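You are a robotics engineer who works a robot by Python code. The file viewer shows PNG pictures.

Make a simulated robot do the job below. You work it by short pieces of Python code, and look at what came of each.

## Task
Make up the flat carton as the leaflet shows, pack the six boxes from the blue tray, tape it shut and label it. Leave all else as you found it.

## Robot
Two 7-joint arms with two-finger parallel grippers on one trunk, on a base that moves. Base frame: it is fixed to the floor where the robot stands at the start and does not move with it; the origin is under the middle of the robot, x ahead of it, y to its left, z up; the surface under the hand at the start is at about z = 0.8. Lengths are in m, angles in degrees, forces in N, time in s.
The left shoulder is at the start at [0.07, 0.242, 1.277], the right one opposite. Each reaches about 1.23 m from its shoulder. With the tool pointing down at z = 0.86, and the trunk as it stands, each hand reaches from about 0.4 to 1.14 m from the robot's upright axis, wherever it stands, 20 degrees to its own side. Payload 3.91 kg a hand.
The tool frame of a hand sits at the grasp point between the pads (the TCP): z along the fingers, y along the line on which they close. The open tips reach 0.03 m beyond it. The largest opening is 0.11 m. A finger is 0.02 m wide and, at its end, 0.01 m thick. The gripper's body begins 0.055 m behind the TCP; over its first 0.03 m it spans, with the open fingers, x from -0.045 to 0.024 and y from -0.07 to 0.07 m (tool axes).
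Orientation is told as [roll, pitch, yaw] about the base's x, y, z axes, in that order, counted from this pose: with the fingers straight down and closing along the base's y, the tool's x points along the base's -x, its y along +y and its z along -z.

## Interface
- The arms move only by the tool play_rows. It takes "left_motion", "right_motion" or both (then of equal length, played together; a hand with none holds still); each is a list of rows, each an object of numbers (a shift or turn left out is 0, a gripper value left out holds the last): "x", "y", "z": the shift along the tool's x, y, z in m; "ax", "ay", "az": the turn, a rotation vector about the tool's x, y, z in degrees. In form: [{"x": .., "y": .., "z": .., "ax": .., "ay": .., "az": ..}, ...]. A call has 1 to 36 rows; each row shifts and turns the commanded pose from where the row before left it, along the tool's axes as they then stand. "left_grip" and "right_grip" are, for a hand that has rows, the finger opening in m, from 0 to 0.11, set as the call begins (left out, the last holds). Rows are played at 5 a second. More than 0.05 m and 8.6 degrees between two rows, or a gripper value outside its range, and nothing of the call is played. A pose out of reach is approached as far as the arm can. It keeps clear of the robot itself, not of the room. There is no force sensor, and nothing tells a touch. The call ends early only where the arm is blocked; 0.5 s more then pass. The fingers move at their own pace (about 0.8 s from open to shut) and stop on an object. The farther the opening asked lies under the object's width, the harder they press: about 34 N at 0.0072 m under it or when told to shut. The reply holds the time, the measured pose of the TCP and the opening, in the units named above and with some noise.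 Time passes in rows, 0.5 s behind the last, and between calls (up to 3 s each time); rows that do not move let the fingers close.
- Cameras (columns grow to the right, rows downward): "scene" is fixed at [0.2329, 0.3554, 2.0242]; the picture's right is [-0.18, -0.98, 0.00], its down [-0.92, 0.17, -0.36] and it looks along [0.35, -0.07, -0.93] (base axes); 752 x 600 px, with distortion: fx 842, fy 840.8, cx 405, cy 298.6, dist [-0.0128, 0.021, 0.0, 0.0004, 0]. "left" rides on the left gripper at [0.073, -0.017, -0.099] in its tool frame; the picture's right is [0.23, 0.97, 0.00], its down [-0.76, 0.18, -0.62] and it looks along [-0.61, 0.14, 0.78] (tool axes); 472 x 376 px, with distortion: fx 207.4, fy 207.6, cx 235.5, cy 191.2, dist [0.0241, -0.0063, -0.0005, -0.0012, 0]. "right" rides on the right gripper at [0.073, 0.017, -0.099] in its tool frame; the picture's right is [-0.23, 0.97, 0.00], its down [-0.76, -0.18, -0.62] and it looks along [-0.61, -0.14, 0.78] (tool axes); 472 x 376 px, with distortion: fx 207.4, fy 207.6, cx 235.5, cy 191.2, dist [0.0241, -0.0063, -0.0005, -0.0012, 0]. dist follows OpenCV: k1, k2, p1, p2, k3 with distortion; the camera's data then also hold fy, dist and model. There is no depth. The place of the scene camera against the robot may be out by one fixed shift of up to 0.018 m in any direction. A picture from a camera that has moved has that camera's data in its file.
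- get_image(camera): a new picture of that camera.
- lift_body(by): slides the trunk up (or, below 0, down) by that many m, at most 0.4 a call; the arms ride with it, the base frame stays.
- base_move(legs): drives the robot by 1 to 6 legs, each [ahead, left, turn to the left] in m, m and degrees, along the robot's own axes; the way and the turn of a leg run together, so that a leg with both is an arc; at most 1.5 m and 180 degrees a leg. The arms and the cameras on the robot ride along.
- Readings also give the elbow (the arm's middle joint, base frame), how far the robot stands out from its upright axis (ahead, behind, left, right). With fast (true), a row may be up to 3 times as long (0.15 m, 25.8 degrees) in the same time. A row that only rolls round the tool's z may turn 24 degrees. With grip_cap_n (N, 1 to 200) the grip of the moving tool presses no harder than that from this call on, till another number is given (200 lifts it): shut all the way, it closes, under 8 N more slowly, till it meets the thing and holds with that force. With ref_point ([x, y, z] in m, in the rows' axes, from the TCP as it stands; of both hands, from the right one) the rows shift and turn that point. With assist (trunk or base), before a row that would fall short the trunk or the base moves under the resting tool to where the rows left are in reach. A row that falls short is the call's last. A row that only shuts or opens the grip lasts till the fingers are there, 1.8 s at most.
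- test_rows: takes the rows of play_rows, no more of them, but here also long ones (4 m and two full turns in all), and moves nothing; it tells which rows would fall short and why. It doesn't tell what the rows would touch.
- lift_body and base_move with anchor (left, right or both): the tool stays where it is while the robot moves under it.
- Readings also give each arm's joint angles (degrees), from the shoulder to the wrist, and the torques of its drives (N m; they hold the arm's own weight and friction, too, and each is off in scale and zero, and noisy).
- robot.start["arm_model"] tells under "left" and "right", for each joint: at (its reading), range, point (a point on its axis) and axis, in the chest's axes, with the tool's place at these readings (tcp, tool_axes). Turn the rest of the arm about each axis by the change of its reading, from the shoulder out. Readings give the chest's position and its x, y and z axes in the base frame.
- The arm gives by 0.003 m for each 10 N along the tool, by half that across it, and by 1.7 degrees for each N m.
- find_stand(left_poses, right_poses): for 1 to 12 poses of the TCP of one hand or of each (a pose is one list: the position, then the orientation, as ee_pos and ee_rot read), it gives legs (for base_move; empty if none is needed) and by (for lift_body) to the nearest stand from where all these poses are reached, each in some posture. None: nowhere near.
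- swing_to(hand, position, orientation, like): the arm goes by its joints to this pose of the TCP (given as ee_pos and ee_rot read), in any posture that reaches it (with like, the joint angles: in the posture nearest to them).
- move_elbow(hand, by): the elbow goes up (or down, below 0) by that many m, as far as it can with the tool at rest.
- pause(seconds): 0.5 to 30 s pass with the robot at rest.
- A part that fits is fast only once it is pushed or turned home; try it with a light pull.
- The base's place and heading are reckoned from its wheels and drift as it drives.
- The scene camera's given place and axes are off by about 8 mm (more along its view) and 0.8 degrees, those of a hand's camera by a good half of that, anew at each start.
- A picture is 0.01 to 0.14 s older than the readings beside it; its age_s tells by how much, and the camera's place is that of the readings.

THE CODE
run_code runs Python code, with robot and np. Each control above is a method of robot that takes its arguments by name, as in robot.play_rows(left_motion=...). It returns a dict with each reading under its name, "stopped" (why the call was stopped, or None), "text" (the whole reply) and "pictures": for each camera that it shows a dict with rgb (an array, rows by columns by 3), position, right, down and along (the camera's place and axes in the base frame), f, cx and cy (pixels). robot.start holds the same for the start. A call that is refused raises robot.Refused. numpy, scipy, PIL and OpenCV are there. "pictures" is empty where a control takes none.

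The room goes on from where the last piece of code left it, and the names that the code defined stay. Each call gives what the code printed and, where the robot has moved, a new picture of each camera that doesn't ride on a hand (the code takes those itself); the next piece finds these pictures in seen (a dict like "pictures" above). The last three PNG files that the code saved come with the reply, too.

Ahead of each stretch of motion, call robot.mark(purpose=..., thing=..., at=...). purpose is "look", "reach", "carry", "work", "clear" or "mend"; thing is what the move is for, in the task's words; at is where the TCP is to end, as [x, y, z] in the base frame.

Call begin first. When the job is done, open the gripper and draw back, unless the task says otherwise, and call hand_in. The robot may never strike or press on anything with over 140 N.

Request:
begin()

```text
The code runs in /workdir/runs/start0.
time_s: 0.0
left_ee_pos: [0.5346, 0.5108, 0.9617]
left_ee_rot: [-0.1, 0.1, 0.0]
left_gripper_width: 0.1102
left_joint angles: [-1.9, 79.8, -6.9, 125.8, 76.3, -88.7, 36.3]
left_joint torques: [14.61, 36.96, 14.71, 5.02, -0.46, -0.58, -0.2]
left_elbow: [0.1022, 0.776, 1.1754]
right_ee_pos: [0.7056, 0.0177, 0.9494]
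right_ee_rot: [-0.1, 0.1, 0.0]
right_gripper_width: 0.1099
right_joint angles: [62.7, 26.0, -71.1, 105.6, -112.6, 101.6, -106.9]
right_joint torques: [46.25, -0.46, 16.46, 8.61, -0.16, 0.26, 0.22]
right_elbow: [0.5201, -0.4474, 1.0582]
trunk travel left (down, up): [-0.722, 0.218]
robot x, y, heading: [-0.0046, 0.0015, 0.2]
stands out: [0.76, 0.27, 0.87, 0.53]
chest position: [0.01, 0.0042, 1.276]
chest axes: [[1.0, 0.0, -0.0077], [0.0, 1.0, -0.0034], [0.0077, 0.0034, 1.0]]
at 0 s; pictures: scene
```

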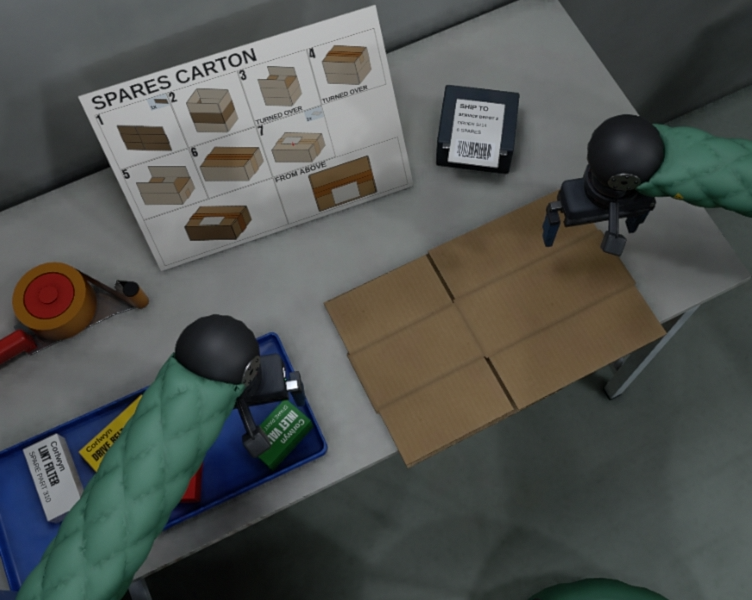

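```python
from PIL import Image
import numpy as np, cv2
print(robot.start.keys())
s=robot.start['pictures']['scene']
print({k:v for k,v in s.items() if k!='rgb'})
im=Image.fromarray(s['rgb']); im.save('scene0.png')
im.crop((70,0,430,280)).resize((1440,1120),Image.LANCZOS).save('leaf.png')
L=robot.get_image(camera='left'); R=robot.get_image(camera='right')
print(L['text'])
for k in L['pictures']:
    print(k,{kk:v for kk,v in L['pictures'][k].items() if kk!='rgb'})
Image.fromarray(L['pictures']['left']['rgb']).resize((944,752),Image.LANCZOS).save('l.png')
Image.fromarray(R['pictures']['right']['rgb']).resize((944,752),Image.LANCZOS).save('r.png')
print(robot.start['arm_model'])
```

```text
dict_keys(['stopped', 'text', 'time_s', 'left_ee_pos', 'left_ee_rot', 'left_gripper_width', 'left_joint angles', 'left_joint torques', 'left_elbow', 'right_ee_pos', 'right_ee_rot', 'right_gripper_width', 'right_joint angles', 'right_joint torques', 'right_elbow', 'trunk travel left (down, up)', 'robot x, y, heading', 'stands out', 'chest position', 'chest axes', 'pictures', 'arm_model'])
{'position': array([0.2329, 0.3554, 2.0242]), 'right': array([-0.1824, -0.9832,  0.    ]), 'down': array([-0.9183,  0.1704, -0.3575]), 'along': array([ 0.3515, -0.0652, -0.9339]), 'f': 842.0, 'cx': 405.0, 'cy': 298.6, 'fy': 840.8, 'dist': array([-0.0128,  0.021 ,  0.    ,  0.0004,  0.    ]), 'model': 'radial', 'age_s': 0.074}
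taken
left {'position': array([0.4629, 0.4934, 1.0617]), 'right': array([-2.269e-01,  9.739e-01,  2.000e-04]), 'down': array([0.7649, 0.1781, 0.619 ]), 'along': array([ 0.6028,  0.1406, -0.7854]), 'f': 207.4, 'cx': 235.5, 'cy': 191.2, 'fy': 207.6, 'dist': array([ 0.0241, -0.0063, -0.0005, -0.0012,  0.    ]), 'model': 'radial', 'age_s': 0.023}
{'left': {'at': [-1.94, 79.84, -6.86, 125.8, 76.34, -88.71, 36.33], 'range': [[-66.0, 170.0], [-23.0, 147.0], [-147.0, 147.0], [2.0, 144.0], [-164.0, 164.0], [-115.0, 115.0], [-172.0, 172.0]], 'point': [[0.0602, 0.1515, 0.0017], [0.0602, 0.2381, 0.002], [0.0594, 0.3979, -0.026], [0.0944, 0.77, -0.0968], [0.2444, 0.7045, -0.1076], [0.5177, 0.5033, -0.1128], [0.5184, 0.5036, -0.1678]], 'axis': [[0.0, -1.0, -0.0034], [0.9997, 0.0001, -0.0262], [0.0046, -0.9849, 0.1729], [-0.145, -0.1718, -0.9744], [-0.8052, 0.5928, 0.0153], [-0.593, -0.8051, -0.0123], [-0.0131, -0.0056, 0.9999]], 'slides': [False, False, False, False, False, False, False], 'tcp': [0.5202, 0.5044, -0.3028], 'tool_axes': [[-0.9999, 0.0008, -0.0131], [0.0007, 1.0, 0.0056], [0.0131, 0.0056, -0.9999]]}, 'right': {'at': [62.72, 25.99, -71.12, 105.58, -112.58, 101.57, -106.89], 'range': [[-66.0, 170.0], [-23.0, 147.0], [-147.0, 147.0], [2.0, 144.0], [-164.0, 164.0], [-115.0, 115.0], [-172.0, 172.0]], 'point': [[0.0602, -0.1602, 0.0007], [0.0602, -0.2469, 0.0004], [0.1903, -0.3177, -0.0657], [0.5131, -0.4515, -0.216], [0.5919, -0.3091, -0.196], [0.6875, 0.0087, -0.1247], [0.6883, 0.009, -0.1797]], 'axis': [[0.0, -1.0, -0.0034], [-0.4515, 0.003, -0.8923], [0.8021, -0.4368, -0.4073], [0.3007, -0.2939, 0.9073], [0.2816, 0.9363, 0.21], [-0.9568, 0.2905, -0.012], [0.0143, 0.0058, -0.9999]], 'slides': [False, False, False, False, False, False, False], 'tcp': [0.6902, 0.0098, -0.3147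], 'tool_axes': [[-0.9999, -0.0001, -0.0143], [-0.0002, 1.0, 0.0058], [0.0143, 0.0058, -0.9999]]}}
at 0 s; pictures: leaf.png, l.png, r.png
```

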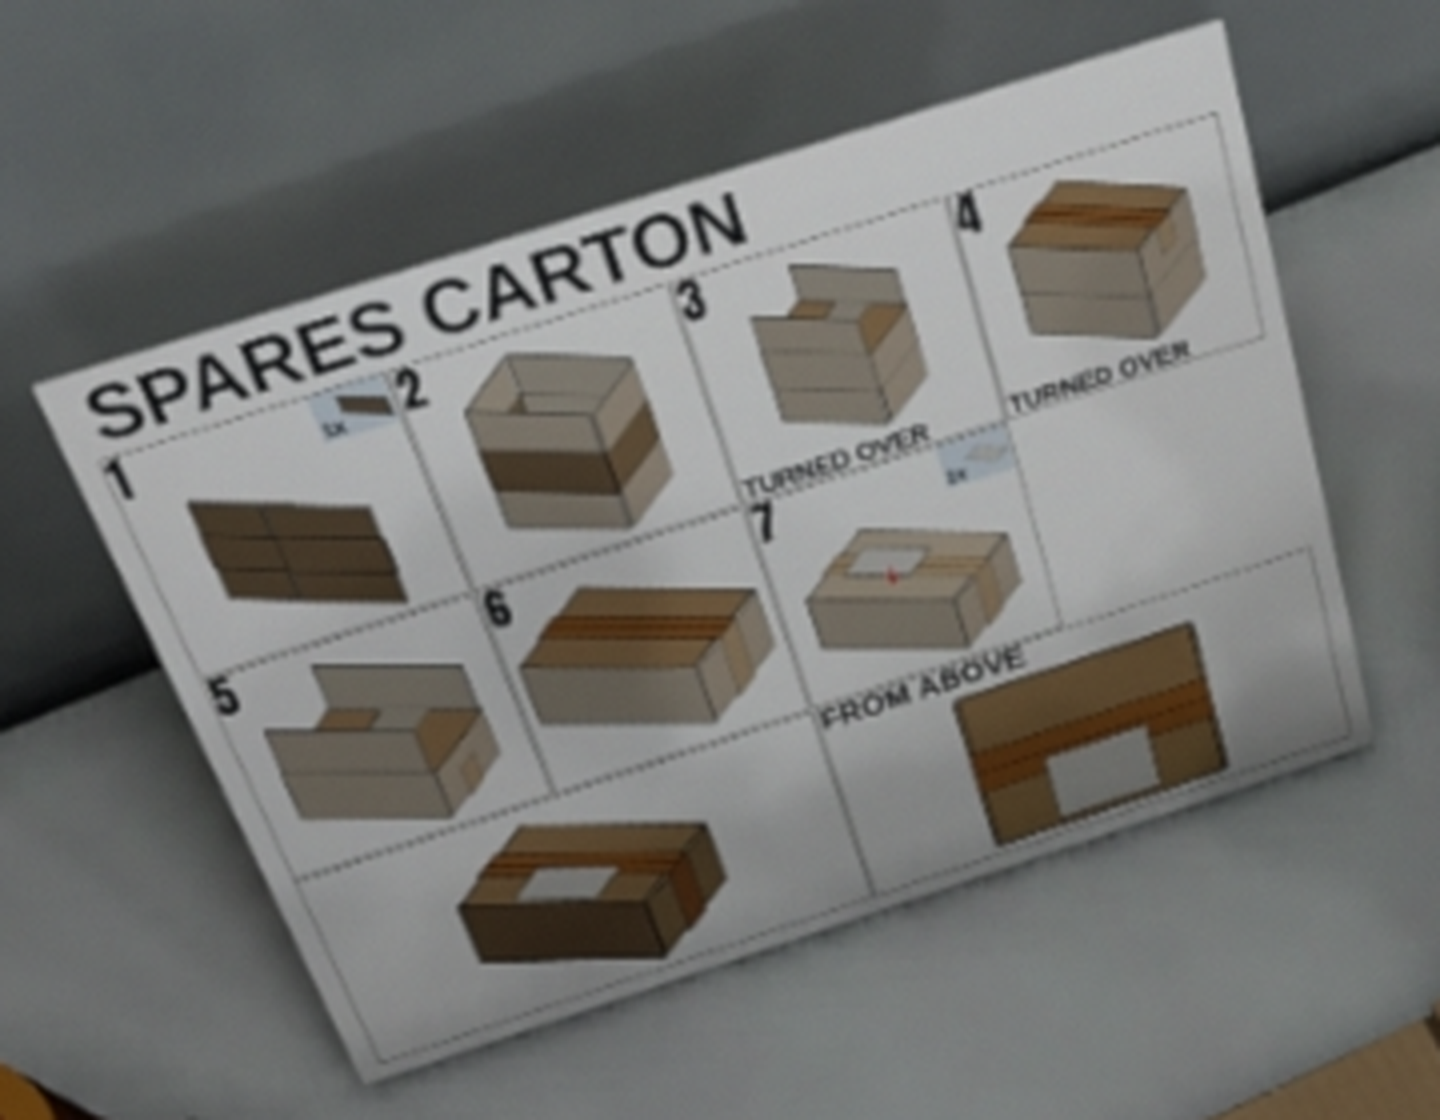

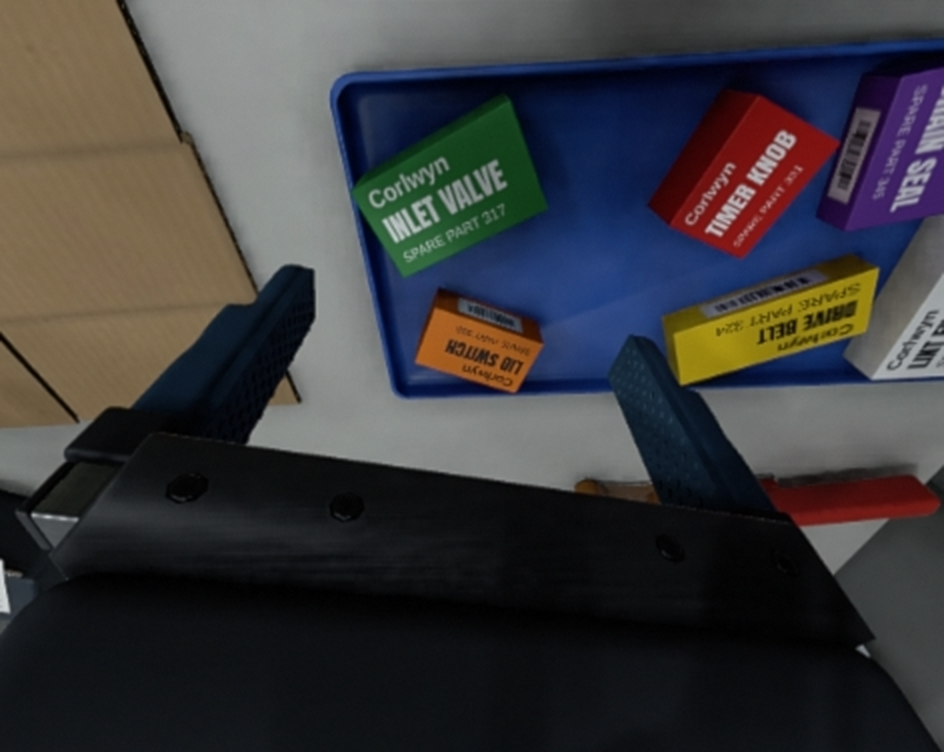

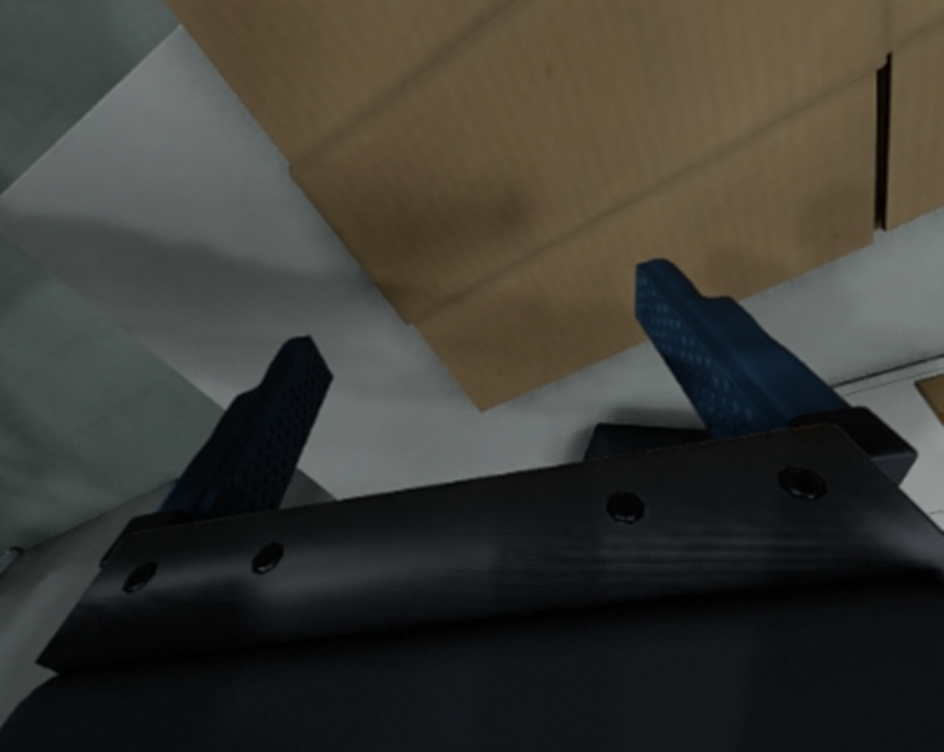

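```python
from scipy.spatial.transform import Rotation as Rot
def cam_K(c):
    return np.array([[c['f'],0,c['cx']],[0,c.get('fy',c['f']),c['cy']],[0,0,1.]]), np.array(c.get('dist',np.zeros(5)),float)
def cam_R(c):
    M=np.array([c['right'],c['down'],c['along']],float)
    u,_,vt=np.linalg.svd(M); return u@vt
def proj(c,P):
    P=np.atleast_2d(np.array(P,float)); K,D=cam_K(c); Q=(P-c['position'])@cam_R(c).T
    x=Q[:,0]/Q[:,2]; y=Q[:,1]/Q[:,2]; r2=x*x+y*y
    k1,k2,p1,p2,k3=D; rad=1+k1*r2+k2*r2**2+k3*r2**3
    xd=x*rad+2*p1*x*y+p2*(r2+2*x*x); yd=y*rad+p1*(r2+2*y*y)+2*p2*x*y
    uv=np.stack([K[0,0]*xd+K[0,2],K[1,1]*yd+K[1,2]],1)
    uv[(Q[:,2]<=0.005)|(r2>4)]=-1e4
    return uv
def ray(c,uv):
    K,D=cam_K(c); n=cv2.undistortPoints(np.array(uv,float).reshape(-1,1,2),K,D).reshape(-1,2)
    d=np.c_[n,np.ones(len(n))]@cam_R(c); return d/np.linalg.norm(d,axis=1,keepdims=True)
def onz(c,uv,z):
    d=ray(c,uv); t=(z-c['position'][2])/d[:,2]; return c['position']+d*t[:,None]
def tri(obs):
    A=np.zeros((3,3)); b=np.zeros(3)
    for c,uv in obs:
        d=ray(c,uv)[0]; M=np.eye(3)-np.outer(d,d); A+=M; b+=M@c['position']
    P=np.linalg.solve(A,b)
    return P,[np.round(proj(c,P)[0]-uv,1) for c,uv in obs]
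def topview(c,z,xr,yr,res=0.001,grid=0.05,name=None):
    xs=np.arange(xr[1],xr[0],-res); ys=np.arange(yr[1],yr[0],-res)
    X,Y=np.meshgrid(xs,ys,indexing='ij')
    uv=proj(c,np.c_[X.ravel(),Y.ravel(),np.full(X.size,z)]).astype(np.float32)
    im=cv2.remap(c['rgb'],uv[:,0].reshape(X.shape),uv[:,1].reshape(X.shape),cv2.INTER_CUBIC).copy()
    if grid:
        ov=im.copy()
        for x in np.arange(np.ceil(xr[0]/grid)*grid,xr[1],grid):
            r=int(round((xr[1]-x)/res)); cv2.line(ov,(0,r),(im.shape[1],r),(0,255,255),1); cv2.putText(im,'%.2f'%x,(2,r-2),0,0.4,(255,255,0),1);cv2.putText(ov,'%.2f'%x,(2,r-2),0,0.4,(255,255,0),1)
        for y in np.arange(np.ceil(yr[0]/grid)*grid,yr[1],grid):
            r=int(round((yr[1]-y)/res)); cv2.line(ov,(r,0),(r,im.shape[0]),(0,255,255),1); cv2.putText(im,'%.2f'%y,(r+2,12),0,0.4,(255,255,0),1);cv2.putText(ov,'%.2f'%y,(r+2,12),0,0.4,(255,255,0),1)
        im=cv2.addWeighted(im,0.75,ov,0.25,0)
    if name: Image.fromarray(im).save(name)
    return im
def crop(c,box,k,name,gain=1.0):
    a=c['rgb'] if isinstance(c,dict) else c
    a=np.clip(255*(a/255.)**(1/gain),0,255).astype(np.uint8)
    im=Image.fromarray(a).crop(box); im=im.resize((im.width*k,im.height*k),Image.BICUBIC)
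    a=np.array(im)
    st=20 if k<6 else 10
    for u in range((box[0]//st+1)*st,box[2],st):
        x=int((u-box[0]+0.5)*k); cv2.line(a,(x,0),(x,6),(255,255,0),1); cv2.putText(a,str(u),(x-10,18),0,0.35,(255,255,0),1)
    for v in range((box[1]//st+1)*st,box[3],st):
        y=int((v-box[1]+0.5)*k); cv2.line(a,(0,y),(6,y),(255,255,0),1); cv2.putText(a,str(v),(8,y+4),0,0.35,(255,255,0),1)
    Image.fromarray(a).save(name)
def avgpic(cam,n=6):
    ps=[robot.get_image(camera=cam)['pictures'][cam] for i in range(n)]
    c=dict(ps[0]); c['rgb']=np.mean([p['rgb'] for p in ps],0).round().astype(np.uint8)
    for k in ['position','right','down','along']: c[k]=np.mean([p[k] for p in ps],0)
    return c
S0=avgpic('scene',10); L0=avgpic('left'); R0=avgpic('right')
topview(S0,0.8,(0.3,1.25),(-0.35,0.95),0.001,name='top.png')
src=np.float32([[79,96],[375,5],[412,187],[162,270]]); dst=np.float32([[0,0],[1500,0],[1500,1060],[0,1060]])
H=cv2.getPerspectiveTransform(src,dst)
Image.fromarray(cv2.warpPerspective(S0['rgb'],H,(1500,1060),flags=cv2.INTER_LANCZOS4)).save('leaf.png')
crop(S0,(0,240,170,390),7,'gun.png',1.5)
```

```text
at 0 s; pictures: top.png, leaf.png, gun.png
```

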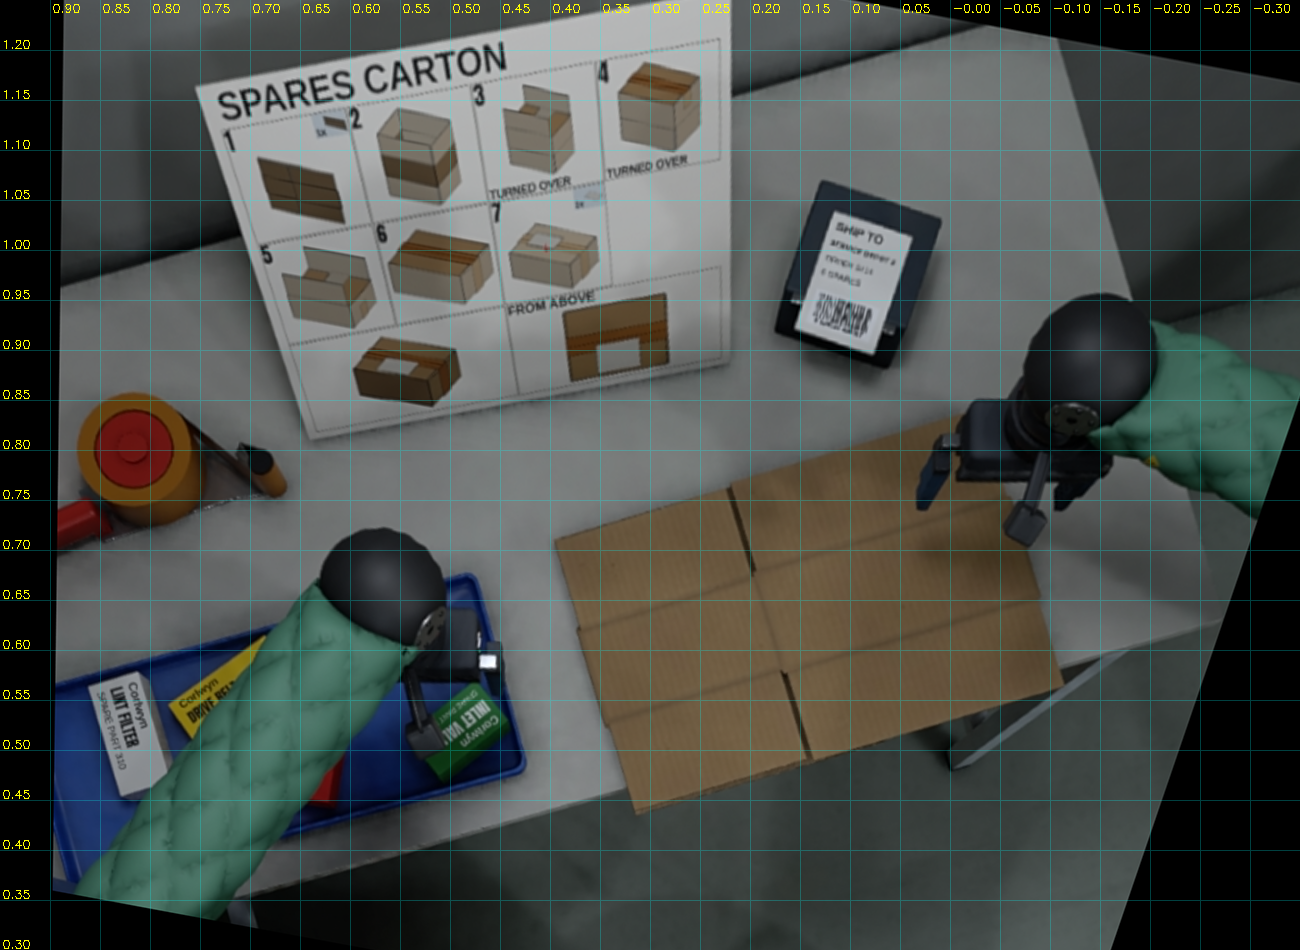

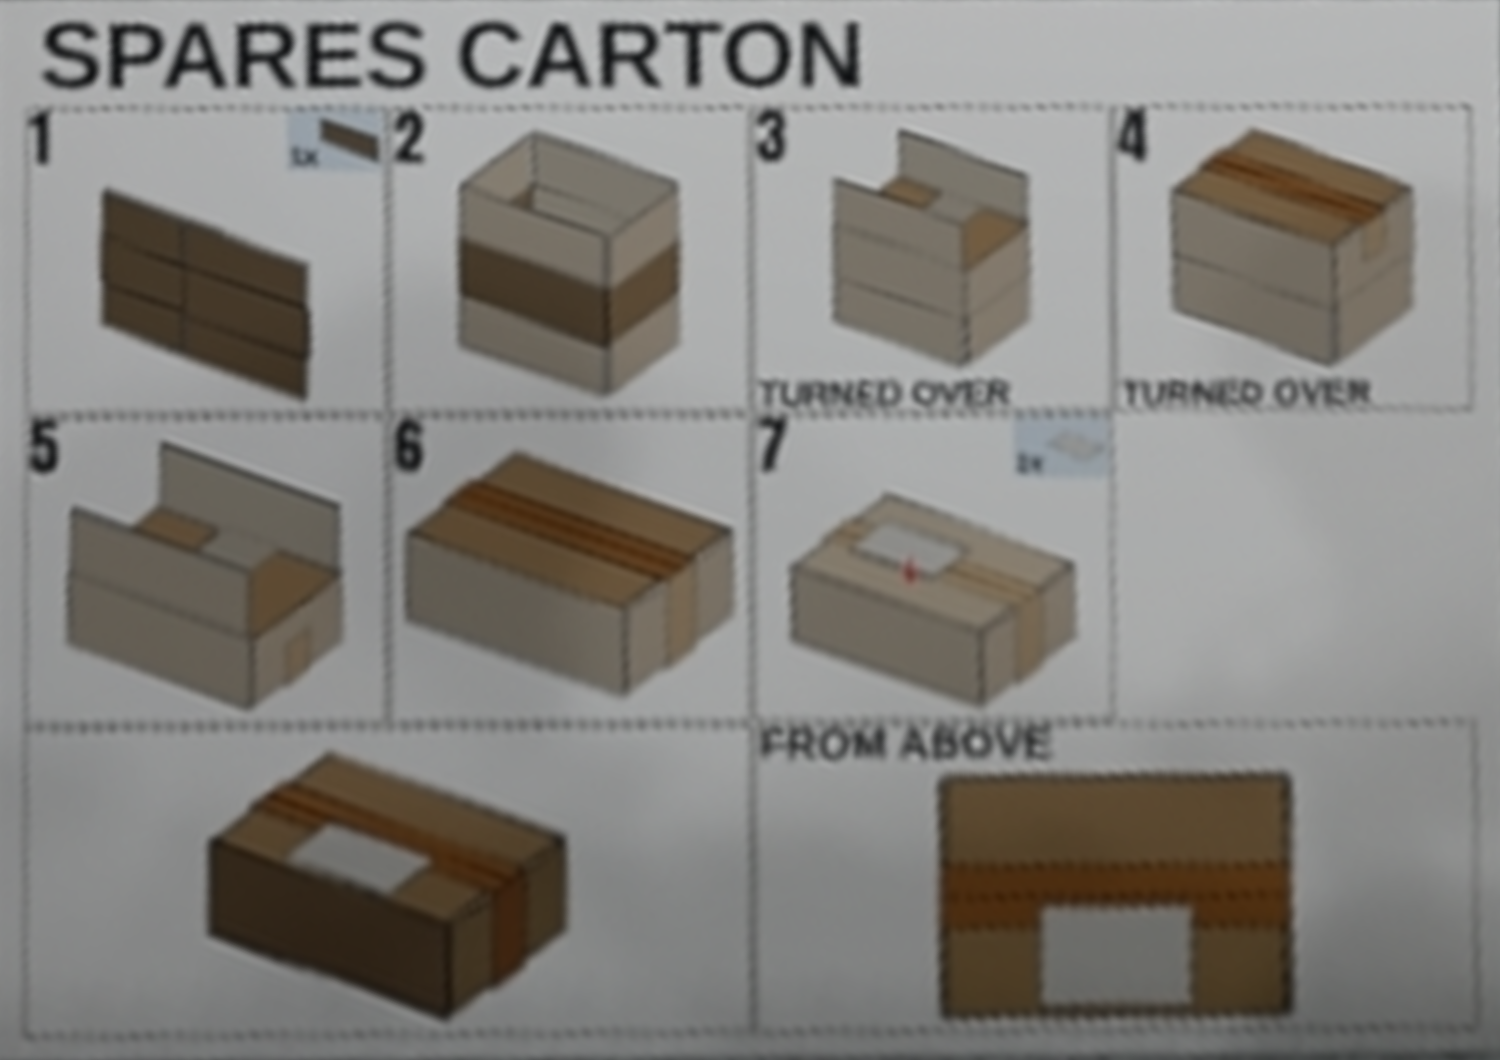

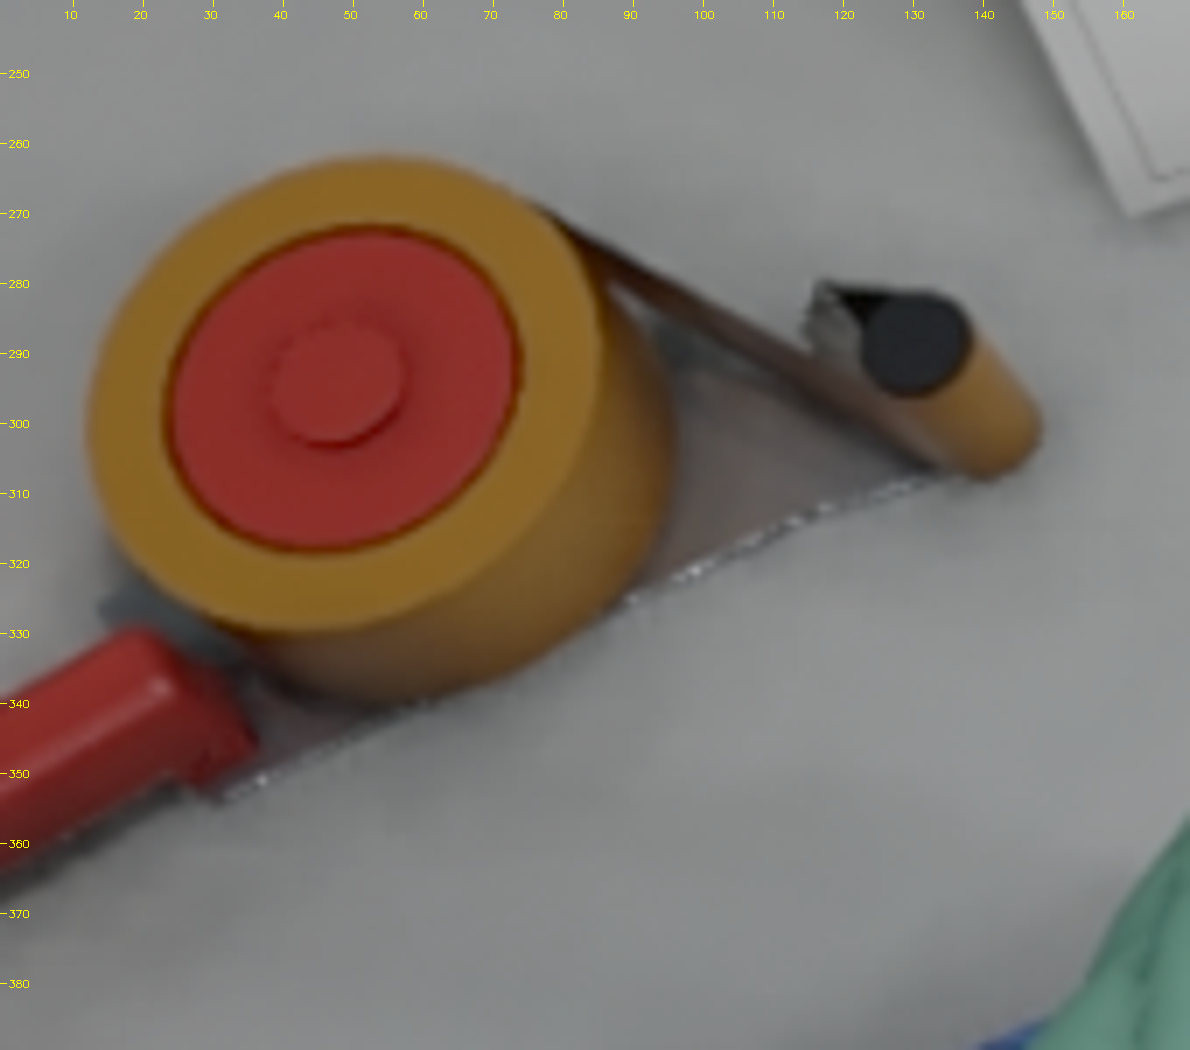

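```python
crop(S0,(310,230,540,480),5,'a.png',1.5)
crop(S0,(420,70,540,190),8,'b.png',1.7)
crop(L0,(0,0,200,240),5,'c.png',1.5)
```

```text
at 0 s; pictures: a.png, b.png, c.png
```

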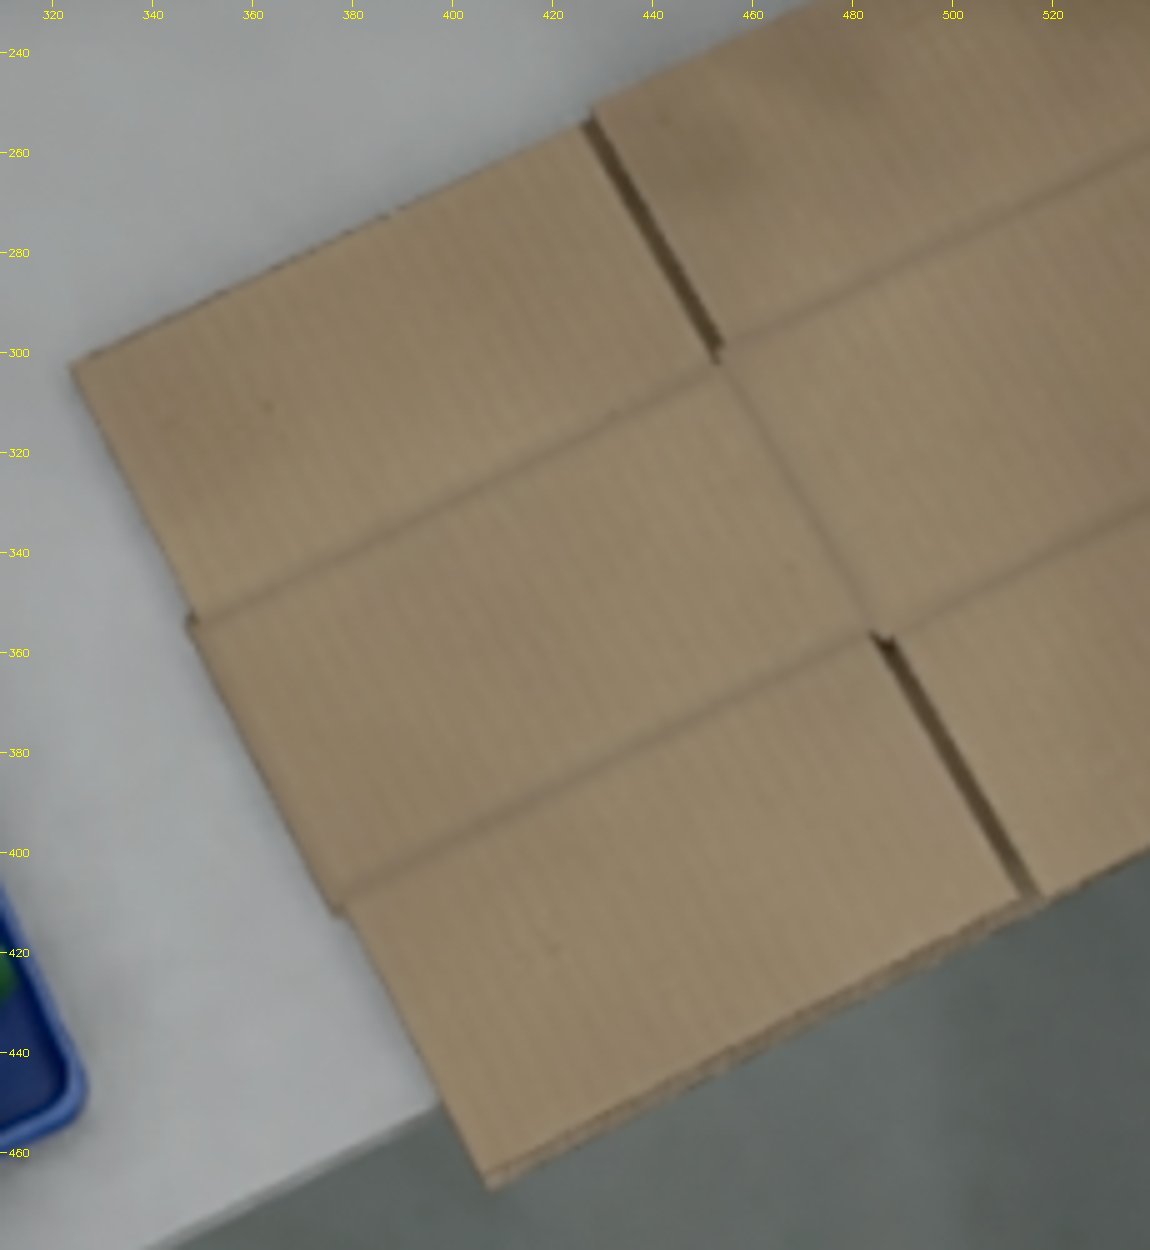

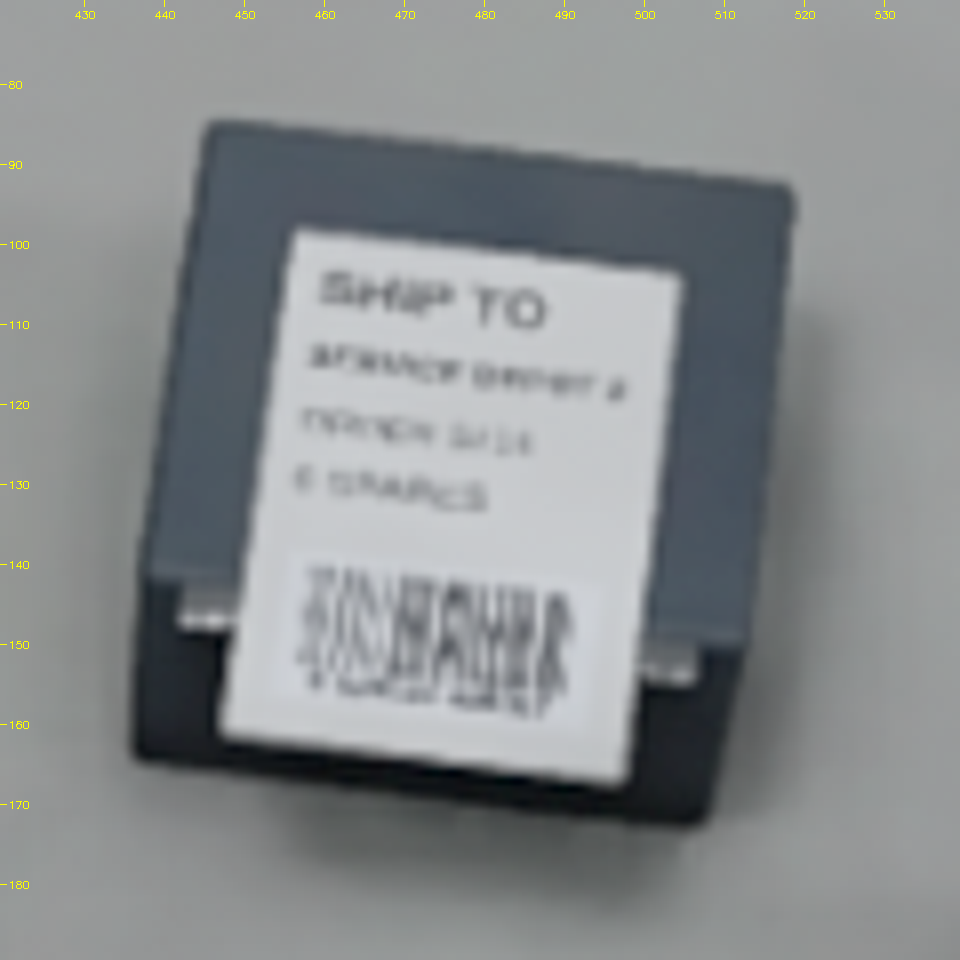

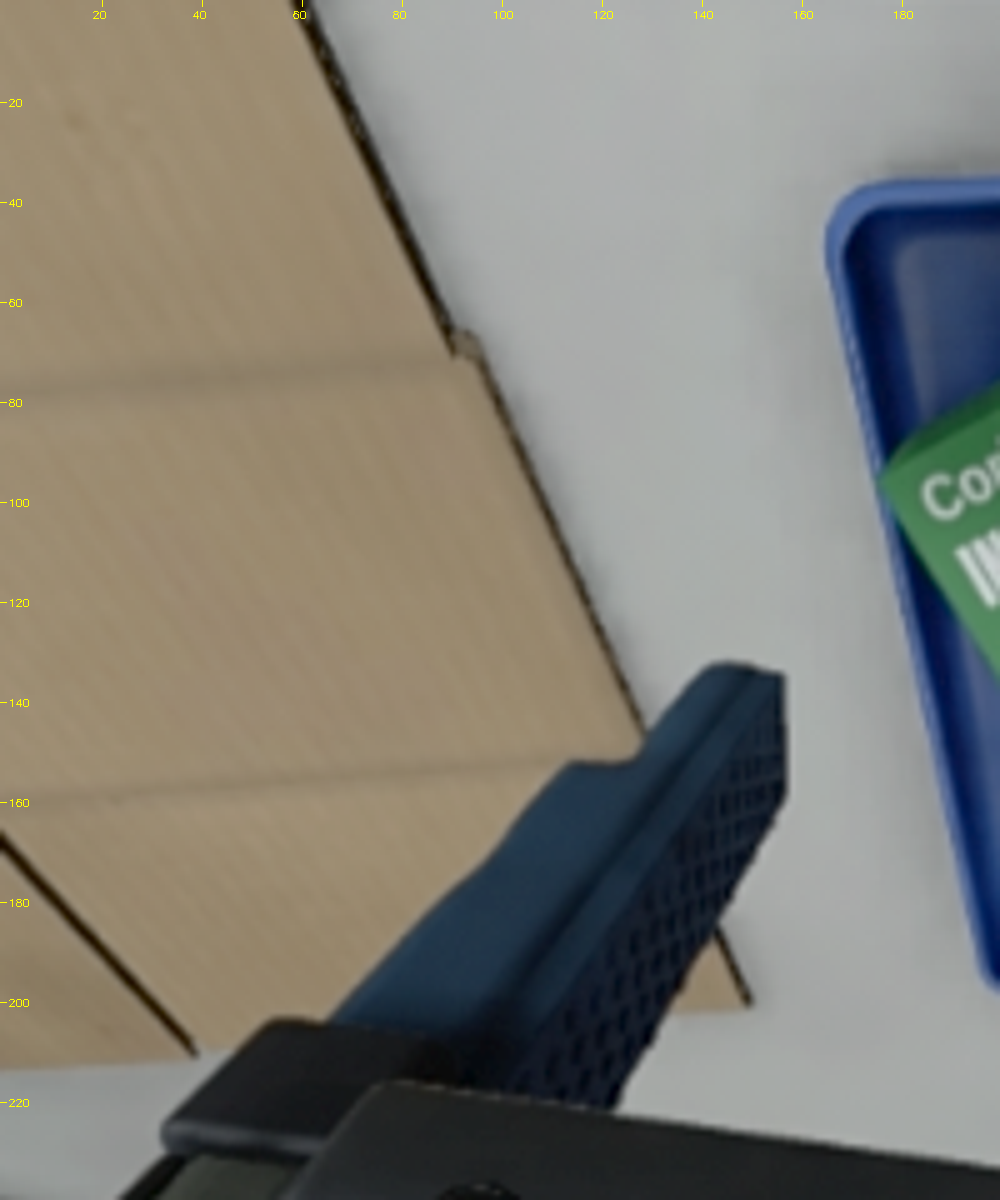

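```python
crop(R0,(60,0,472,220),3,'a.png',1.5)
crop(S0,(520,170,752,400),5,'b.png',1.5)
crop(L0,(150,0,472,220),4,'c.png',1.4)
print(tri([(S0,(323.5,302.5)),(L0,(149.5,200.5))]))
print(tri([(S0,(376,412)),(L0,(95,70))]))
print(tri([(S0,(427,253)),(L0,(38.5,210.5))]))
print(tri([(S0,(427,253)),(R0,(440,114.5))]))
print(tri([(L0,(38.5,210.5)),(R0,(440,114.5))]))
```

```text
(array([0.71554183, 0.40037065, 0.79537643]), [array([-3.2, -1.5]), array([-2.6, -2.2])])
(array([0.53393168, 0.34524378, 0.78384955]), [array([-0.9, -3.6]), array([-0.7, -5.6])])
(array([0.76766385, 0.22604338, 0.80453007]), [array([-3.3, -2.9]), array([-3.3, -3.4])])
(array([0.75255354, 0.22427197, 0.82762838]), [array([-0. , -0.5]), array([ 0.1, -0.8])])
(array([0.7626725 , 0.23793545, 0.81312274]), [array([-0.1, -0.8]), array([0.6, 1. ])])
at 0 s; pictures: a.png, b.png, c.png
```

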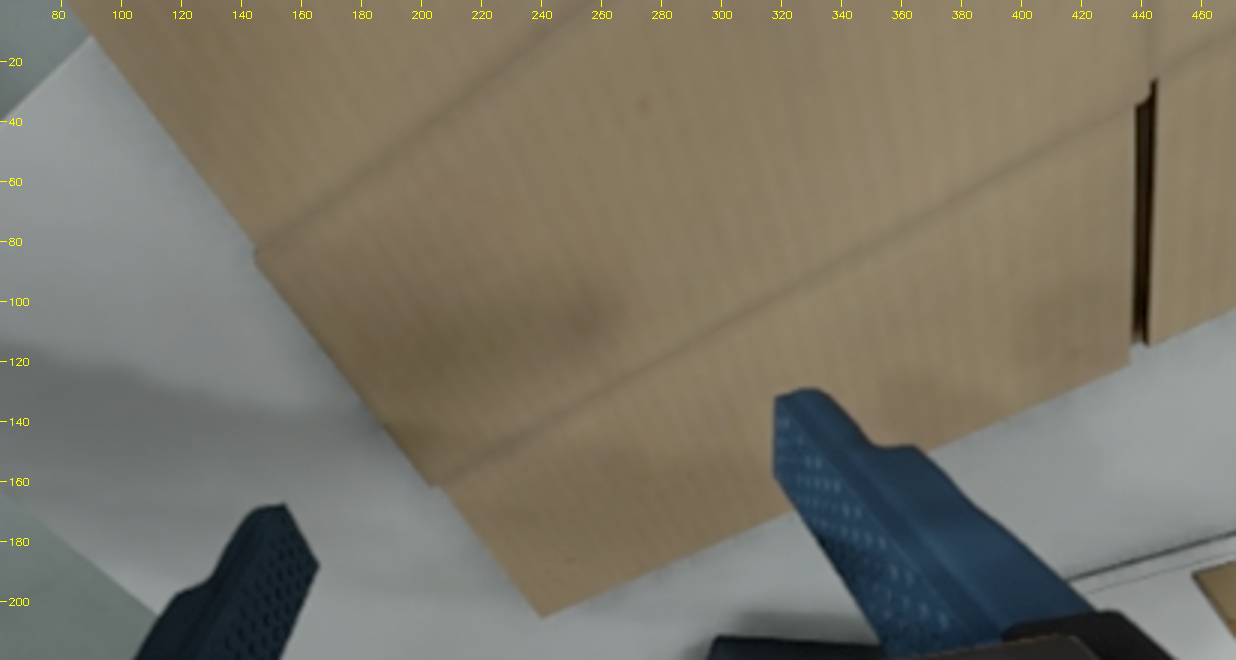

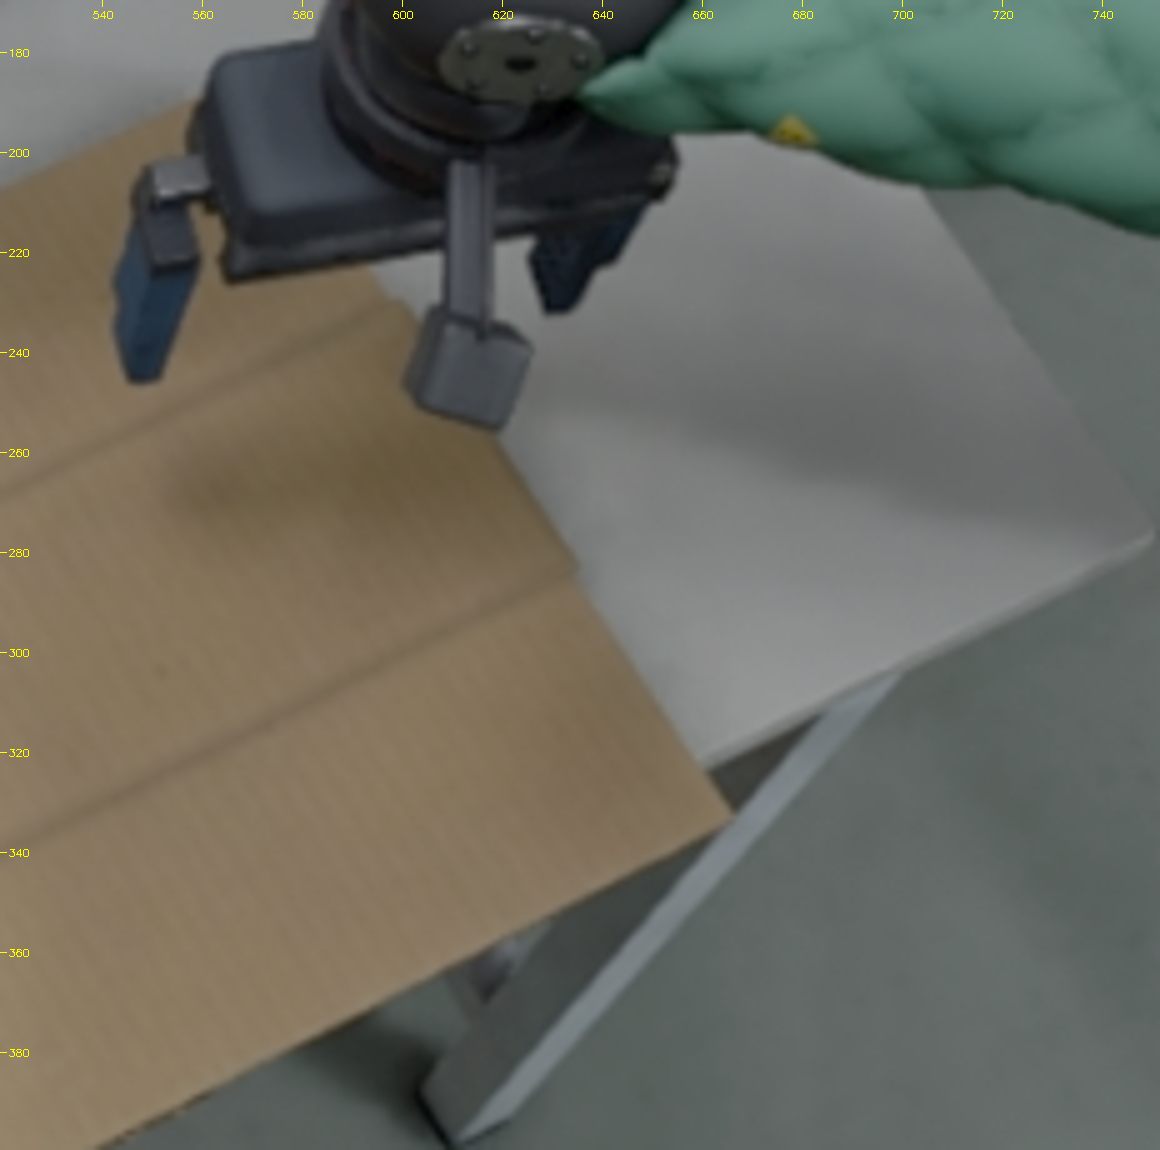

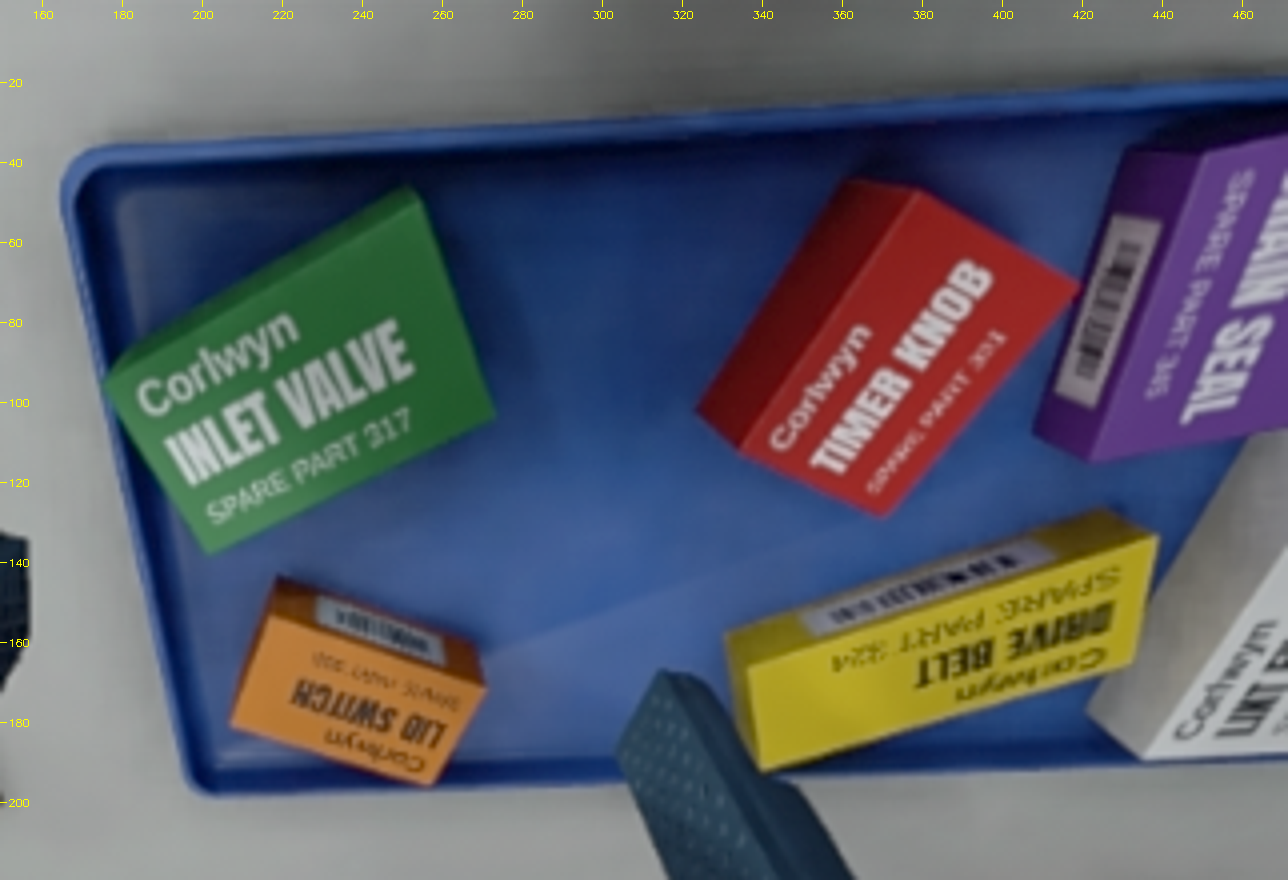

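```python
R00=np.diag([-1.,1,-1])
def rpy2R(r): return Rot.from_euler('xyz',r,degrees=True).as_matrix()@R00
def R2rpy(R): return Rot.from_matrix(R@R00.T).as_euler('xyz',degrees=True)
st=robot.start
for h,c in (('left',L0),('right',R0)):
    p=np.array(st[h+'_ee_pos']); R=rpy2R(st[h+'_ee_rot'])
    print(h,'cam in tool',R.T@(c['position']-p), cam_R(c)@R)
    for y in (0.055,-0.055):
        for x in (0.01,-0.01):
            P=p+R@np.array([x,y,0.03]); print(x,y,proj(c,P).round(1),proj(S0,P).round(1))
Lr=robot.get_image(camera='left'); print(Lr.keys()); print(Lr['pictures']['left'].keys())
def two(c,b1,b2,k,name):
    crop(c,b1,k,'t1.png',2.0); crop(c,b2,k,'t2.png',2.0)
    a=np.array(Image.open('t1.png')); b=np.array(Image.open('t2.png')); Image.fromarray(np.hstack([a,b])).save(name)
two(L0,(110,120,180,200),(290,150,360,230),9,'a.png')
two(R0,(110,150,180,230),(300,115,370,195),9,'b.png')
import os; os.remove('t1.png'); os.remove('t2.png')
```

```text
left cam in tool [ 0.07187442 -0.01757429 -0.09984419] [[ 0.22691085  0.97391438 -0.0014969 ]
 [-0.76385088  0.17701454 -0.62064296]
 [-0.60418813  0.14197403  0.78409188]]
0.01 0.055 [[314.  162.7]] [[207.9 418.7]]
-0.01 0.055 [[302.2 184.5]] [[206.3 404.1]]
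0.01 -0.055 [[156.4 128.8]] [[290.5 403.9]]
-0.01 -0.055 [[156.6 155.9]] [[288.5 389.5]]
right cam in tool [ 0.07287337  0.01632671 -0.09930161] [[-0.2272657   0.97383174 -0.00142766]
 [-0.76129165 -0.17857848 -0.62333358]
 [-0.60727697 -0.14057548  0.78195474]]
0.01 0.055 [[316.  129.4]] [[539.4 244.5]]
-0.01 0.055 [[315.7 156.4]] [[536.1 232.2]]
0.01 -0.055 [[158.2 163.3]] [[613.2 231.9]]
-0.01 -0.055 [[170. 185.]] [[609.5 219.7]]
dict_keys(['stopped', 'text', 'taken', 'pictures'])
dict_keys(['position', 'right', 'down', 'along', 'f', 'cx', 'cy', 'fy', 'dist', 'model', 'age_s', 'rgb'])
at 0 s; pictures: a.png, b.png
```

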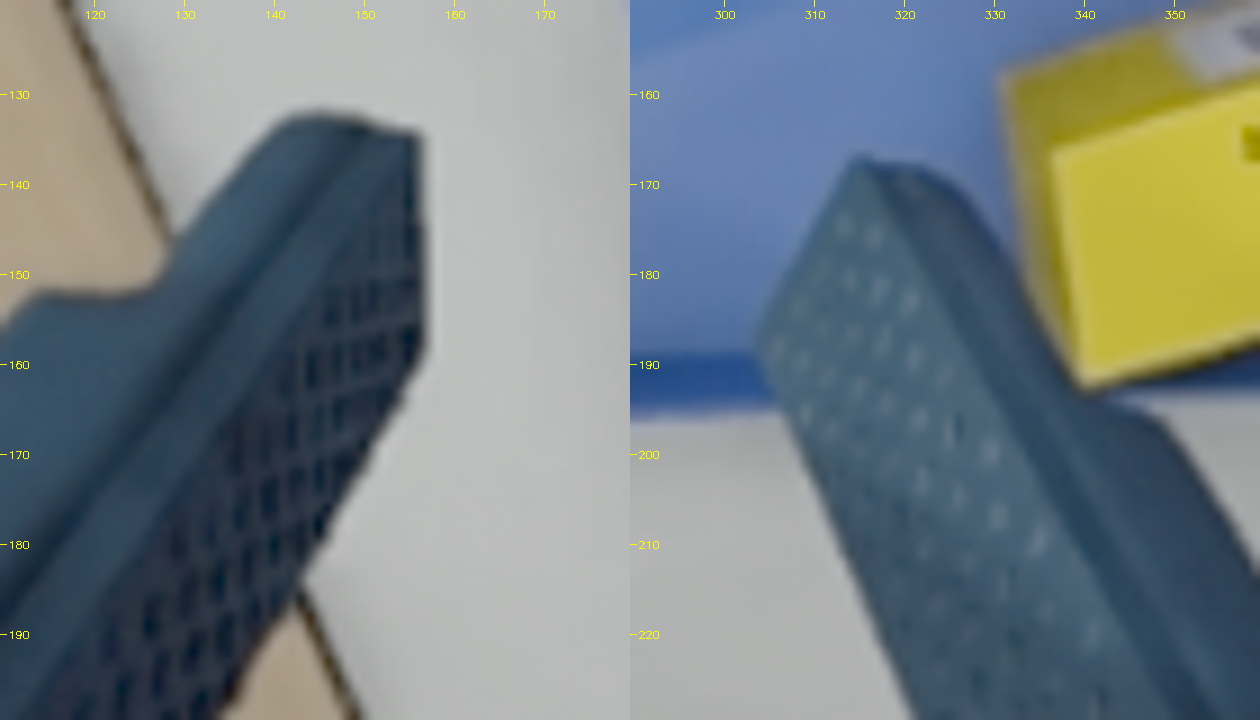

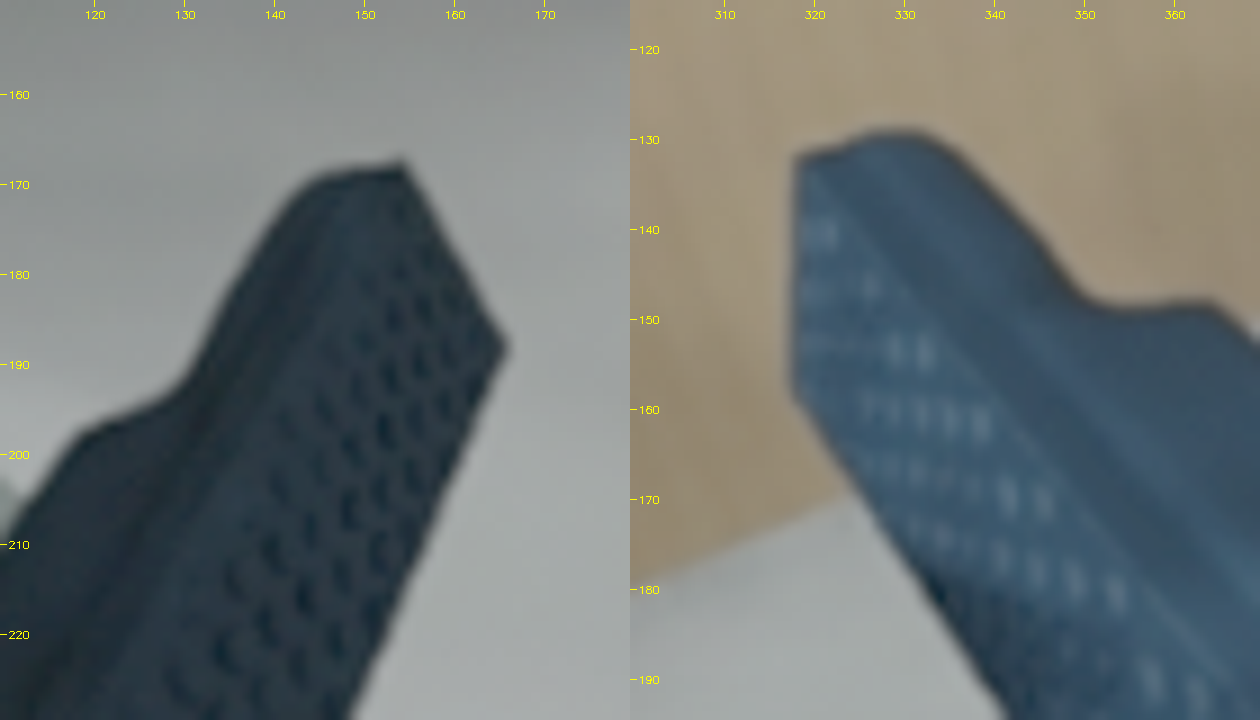

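```python
crop(S0,(170,320,340,490),7,'a.png',1.6)
crop(S0,(0,380,200,600),5,'b.png',1.6)
crop(S0,(530,190,660,260),10,'c.png',2.0)
```

```text
at 0 s; pictures: a.png, b.png, c.png
```

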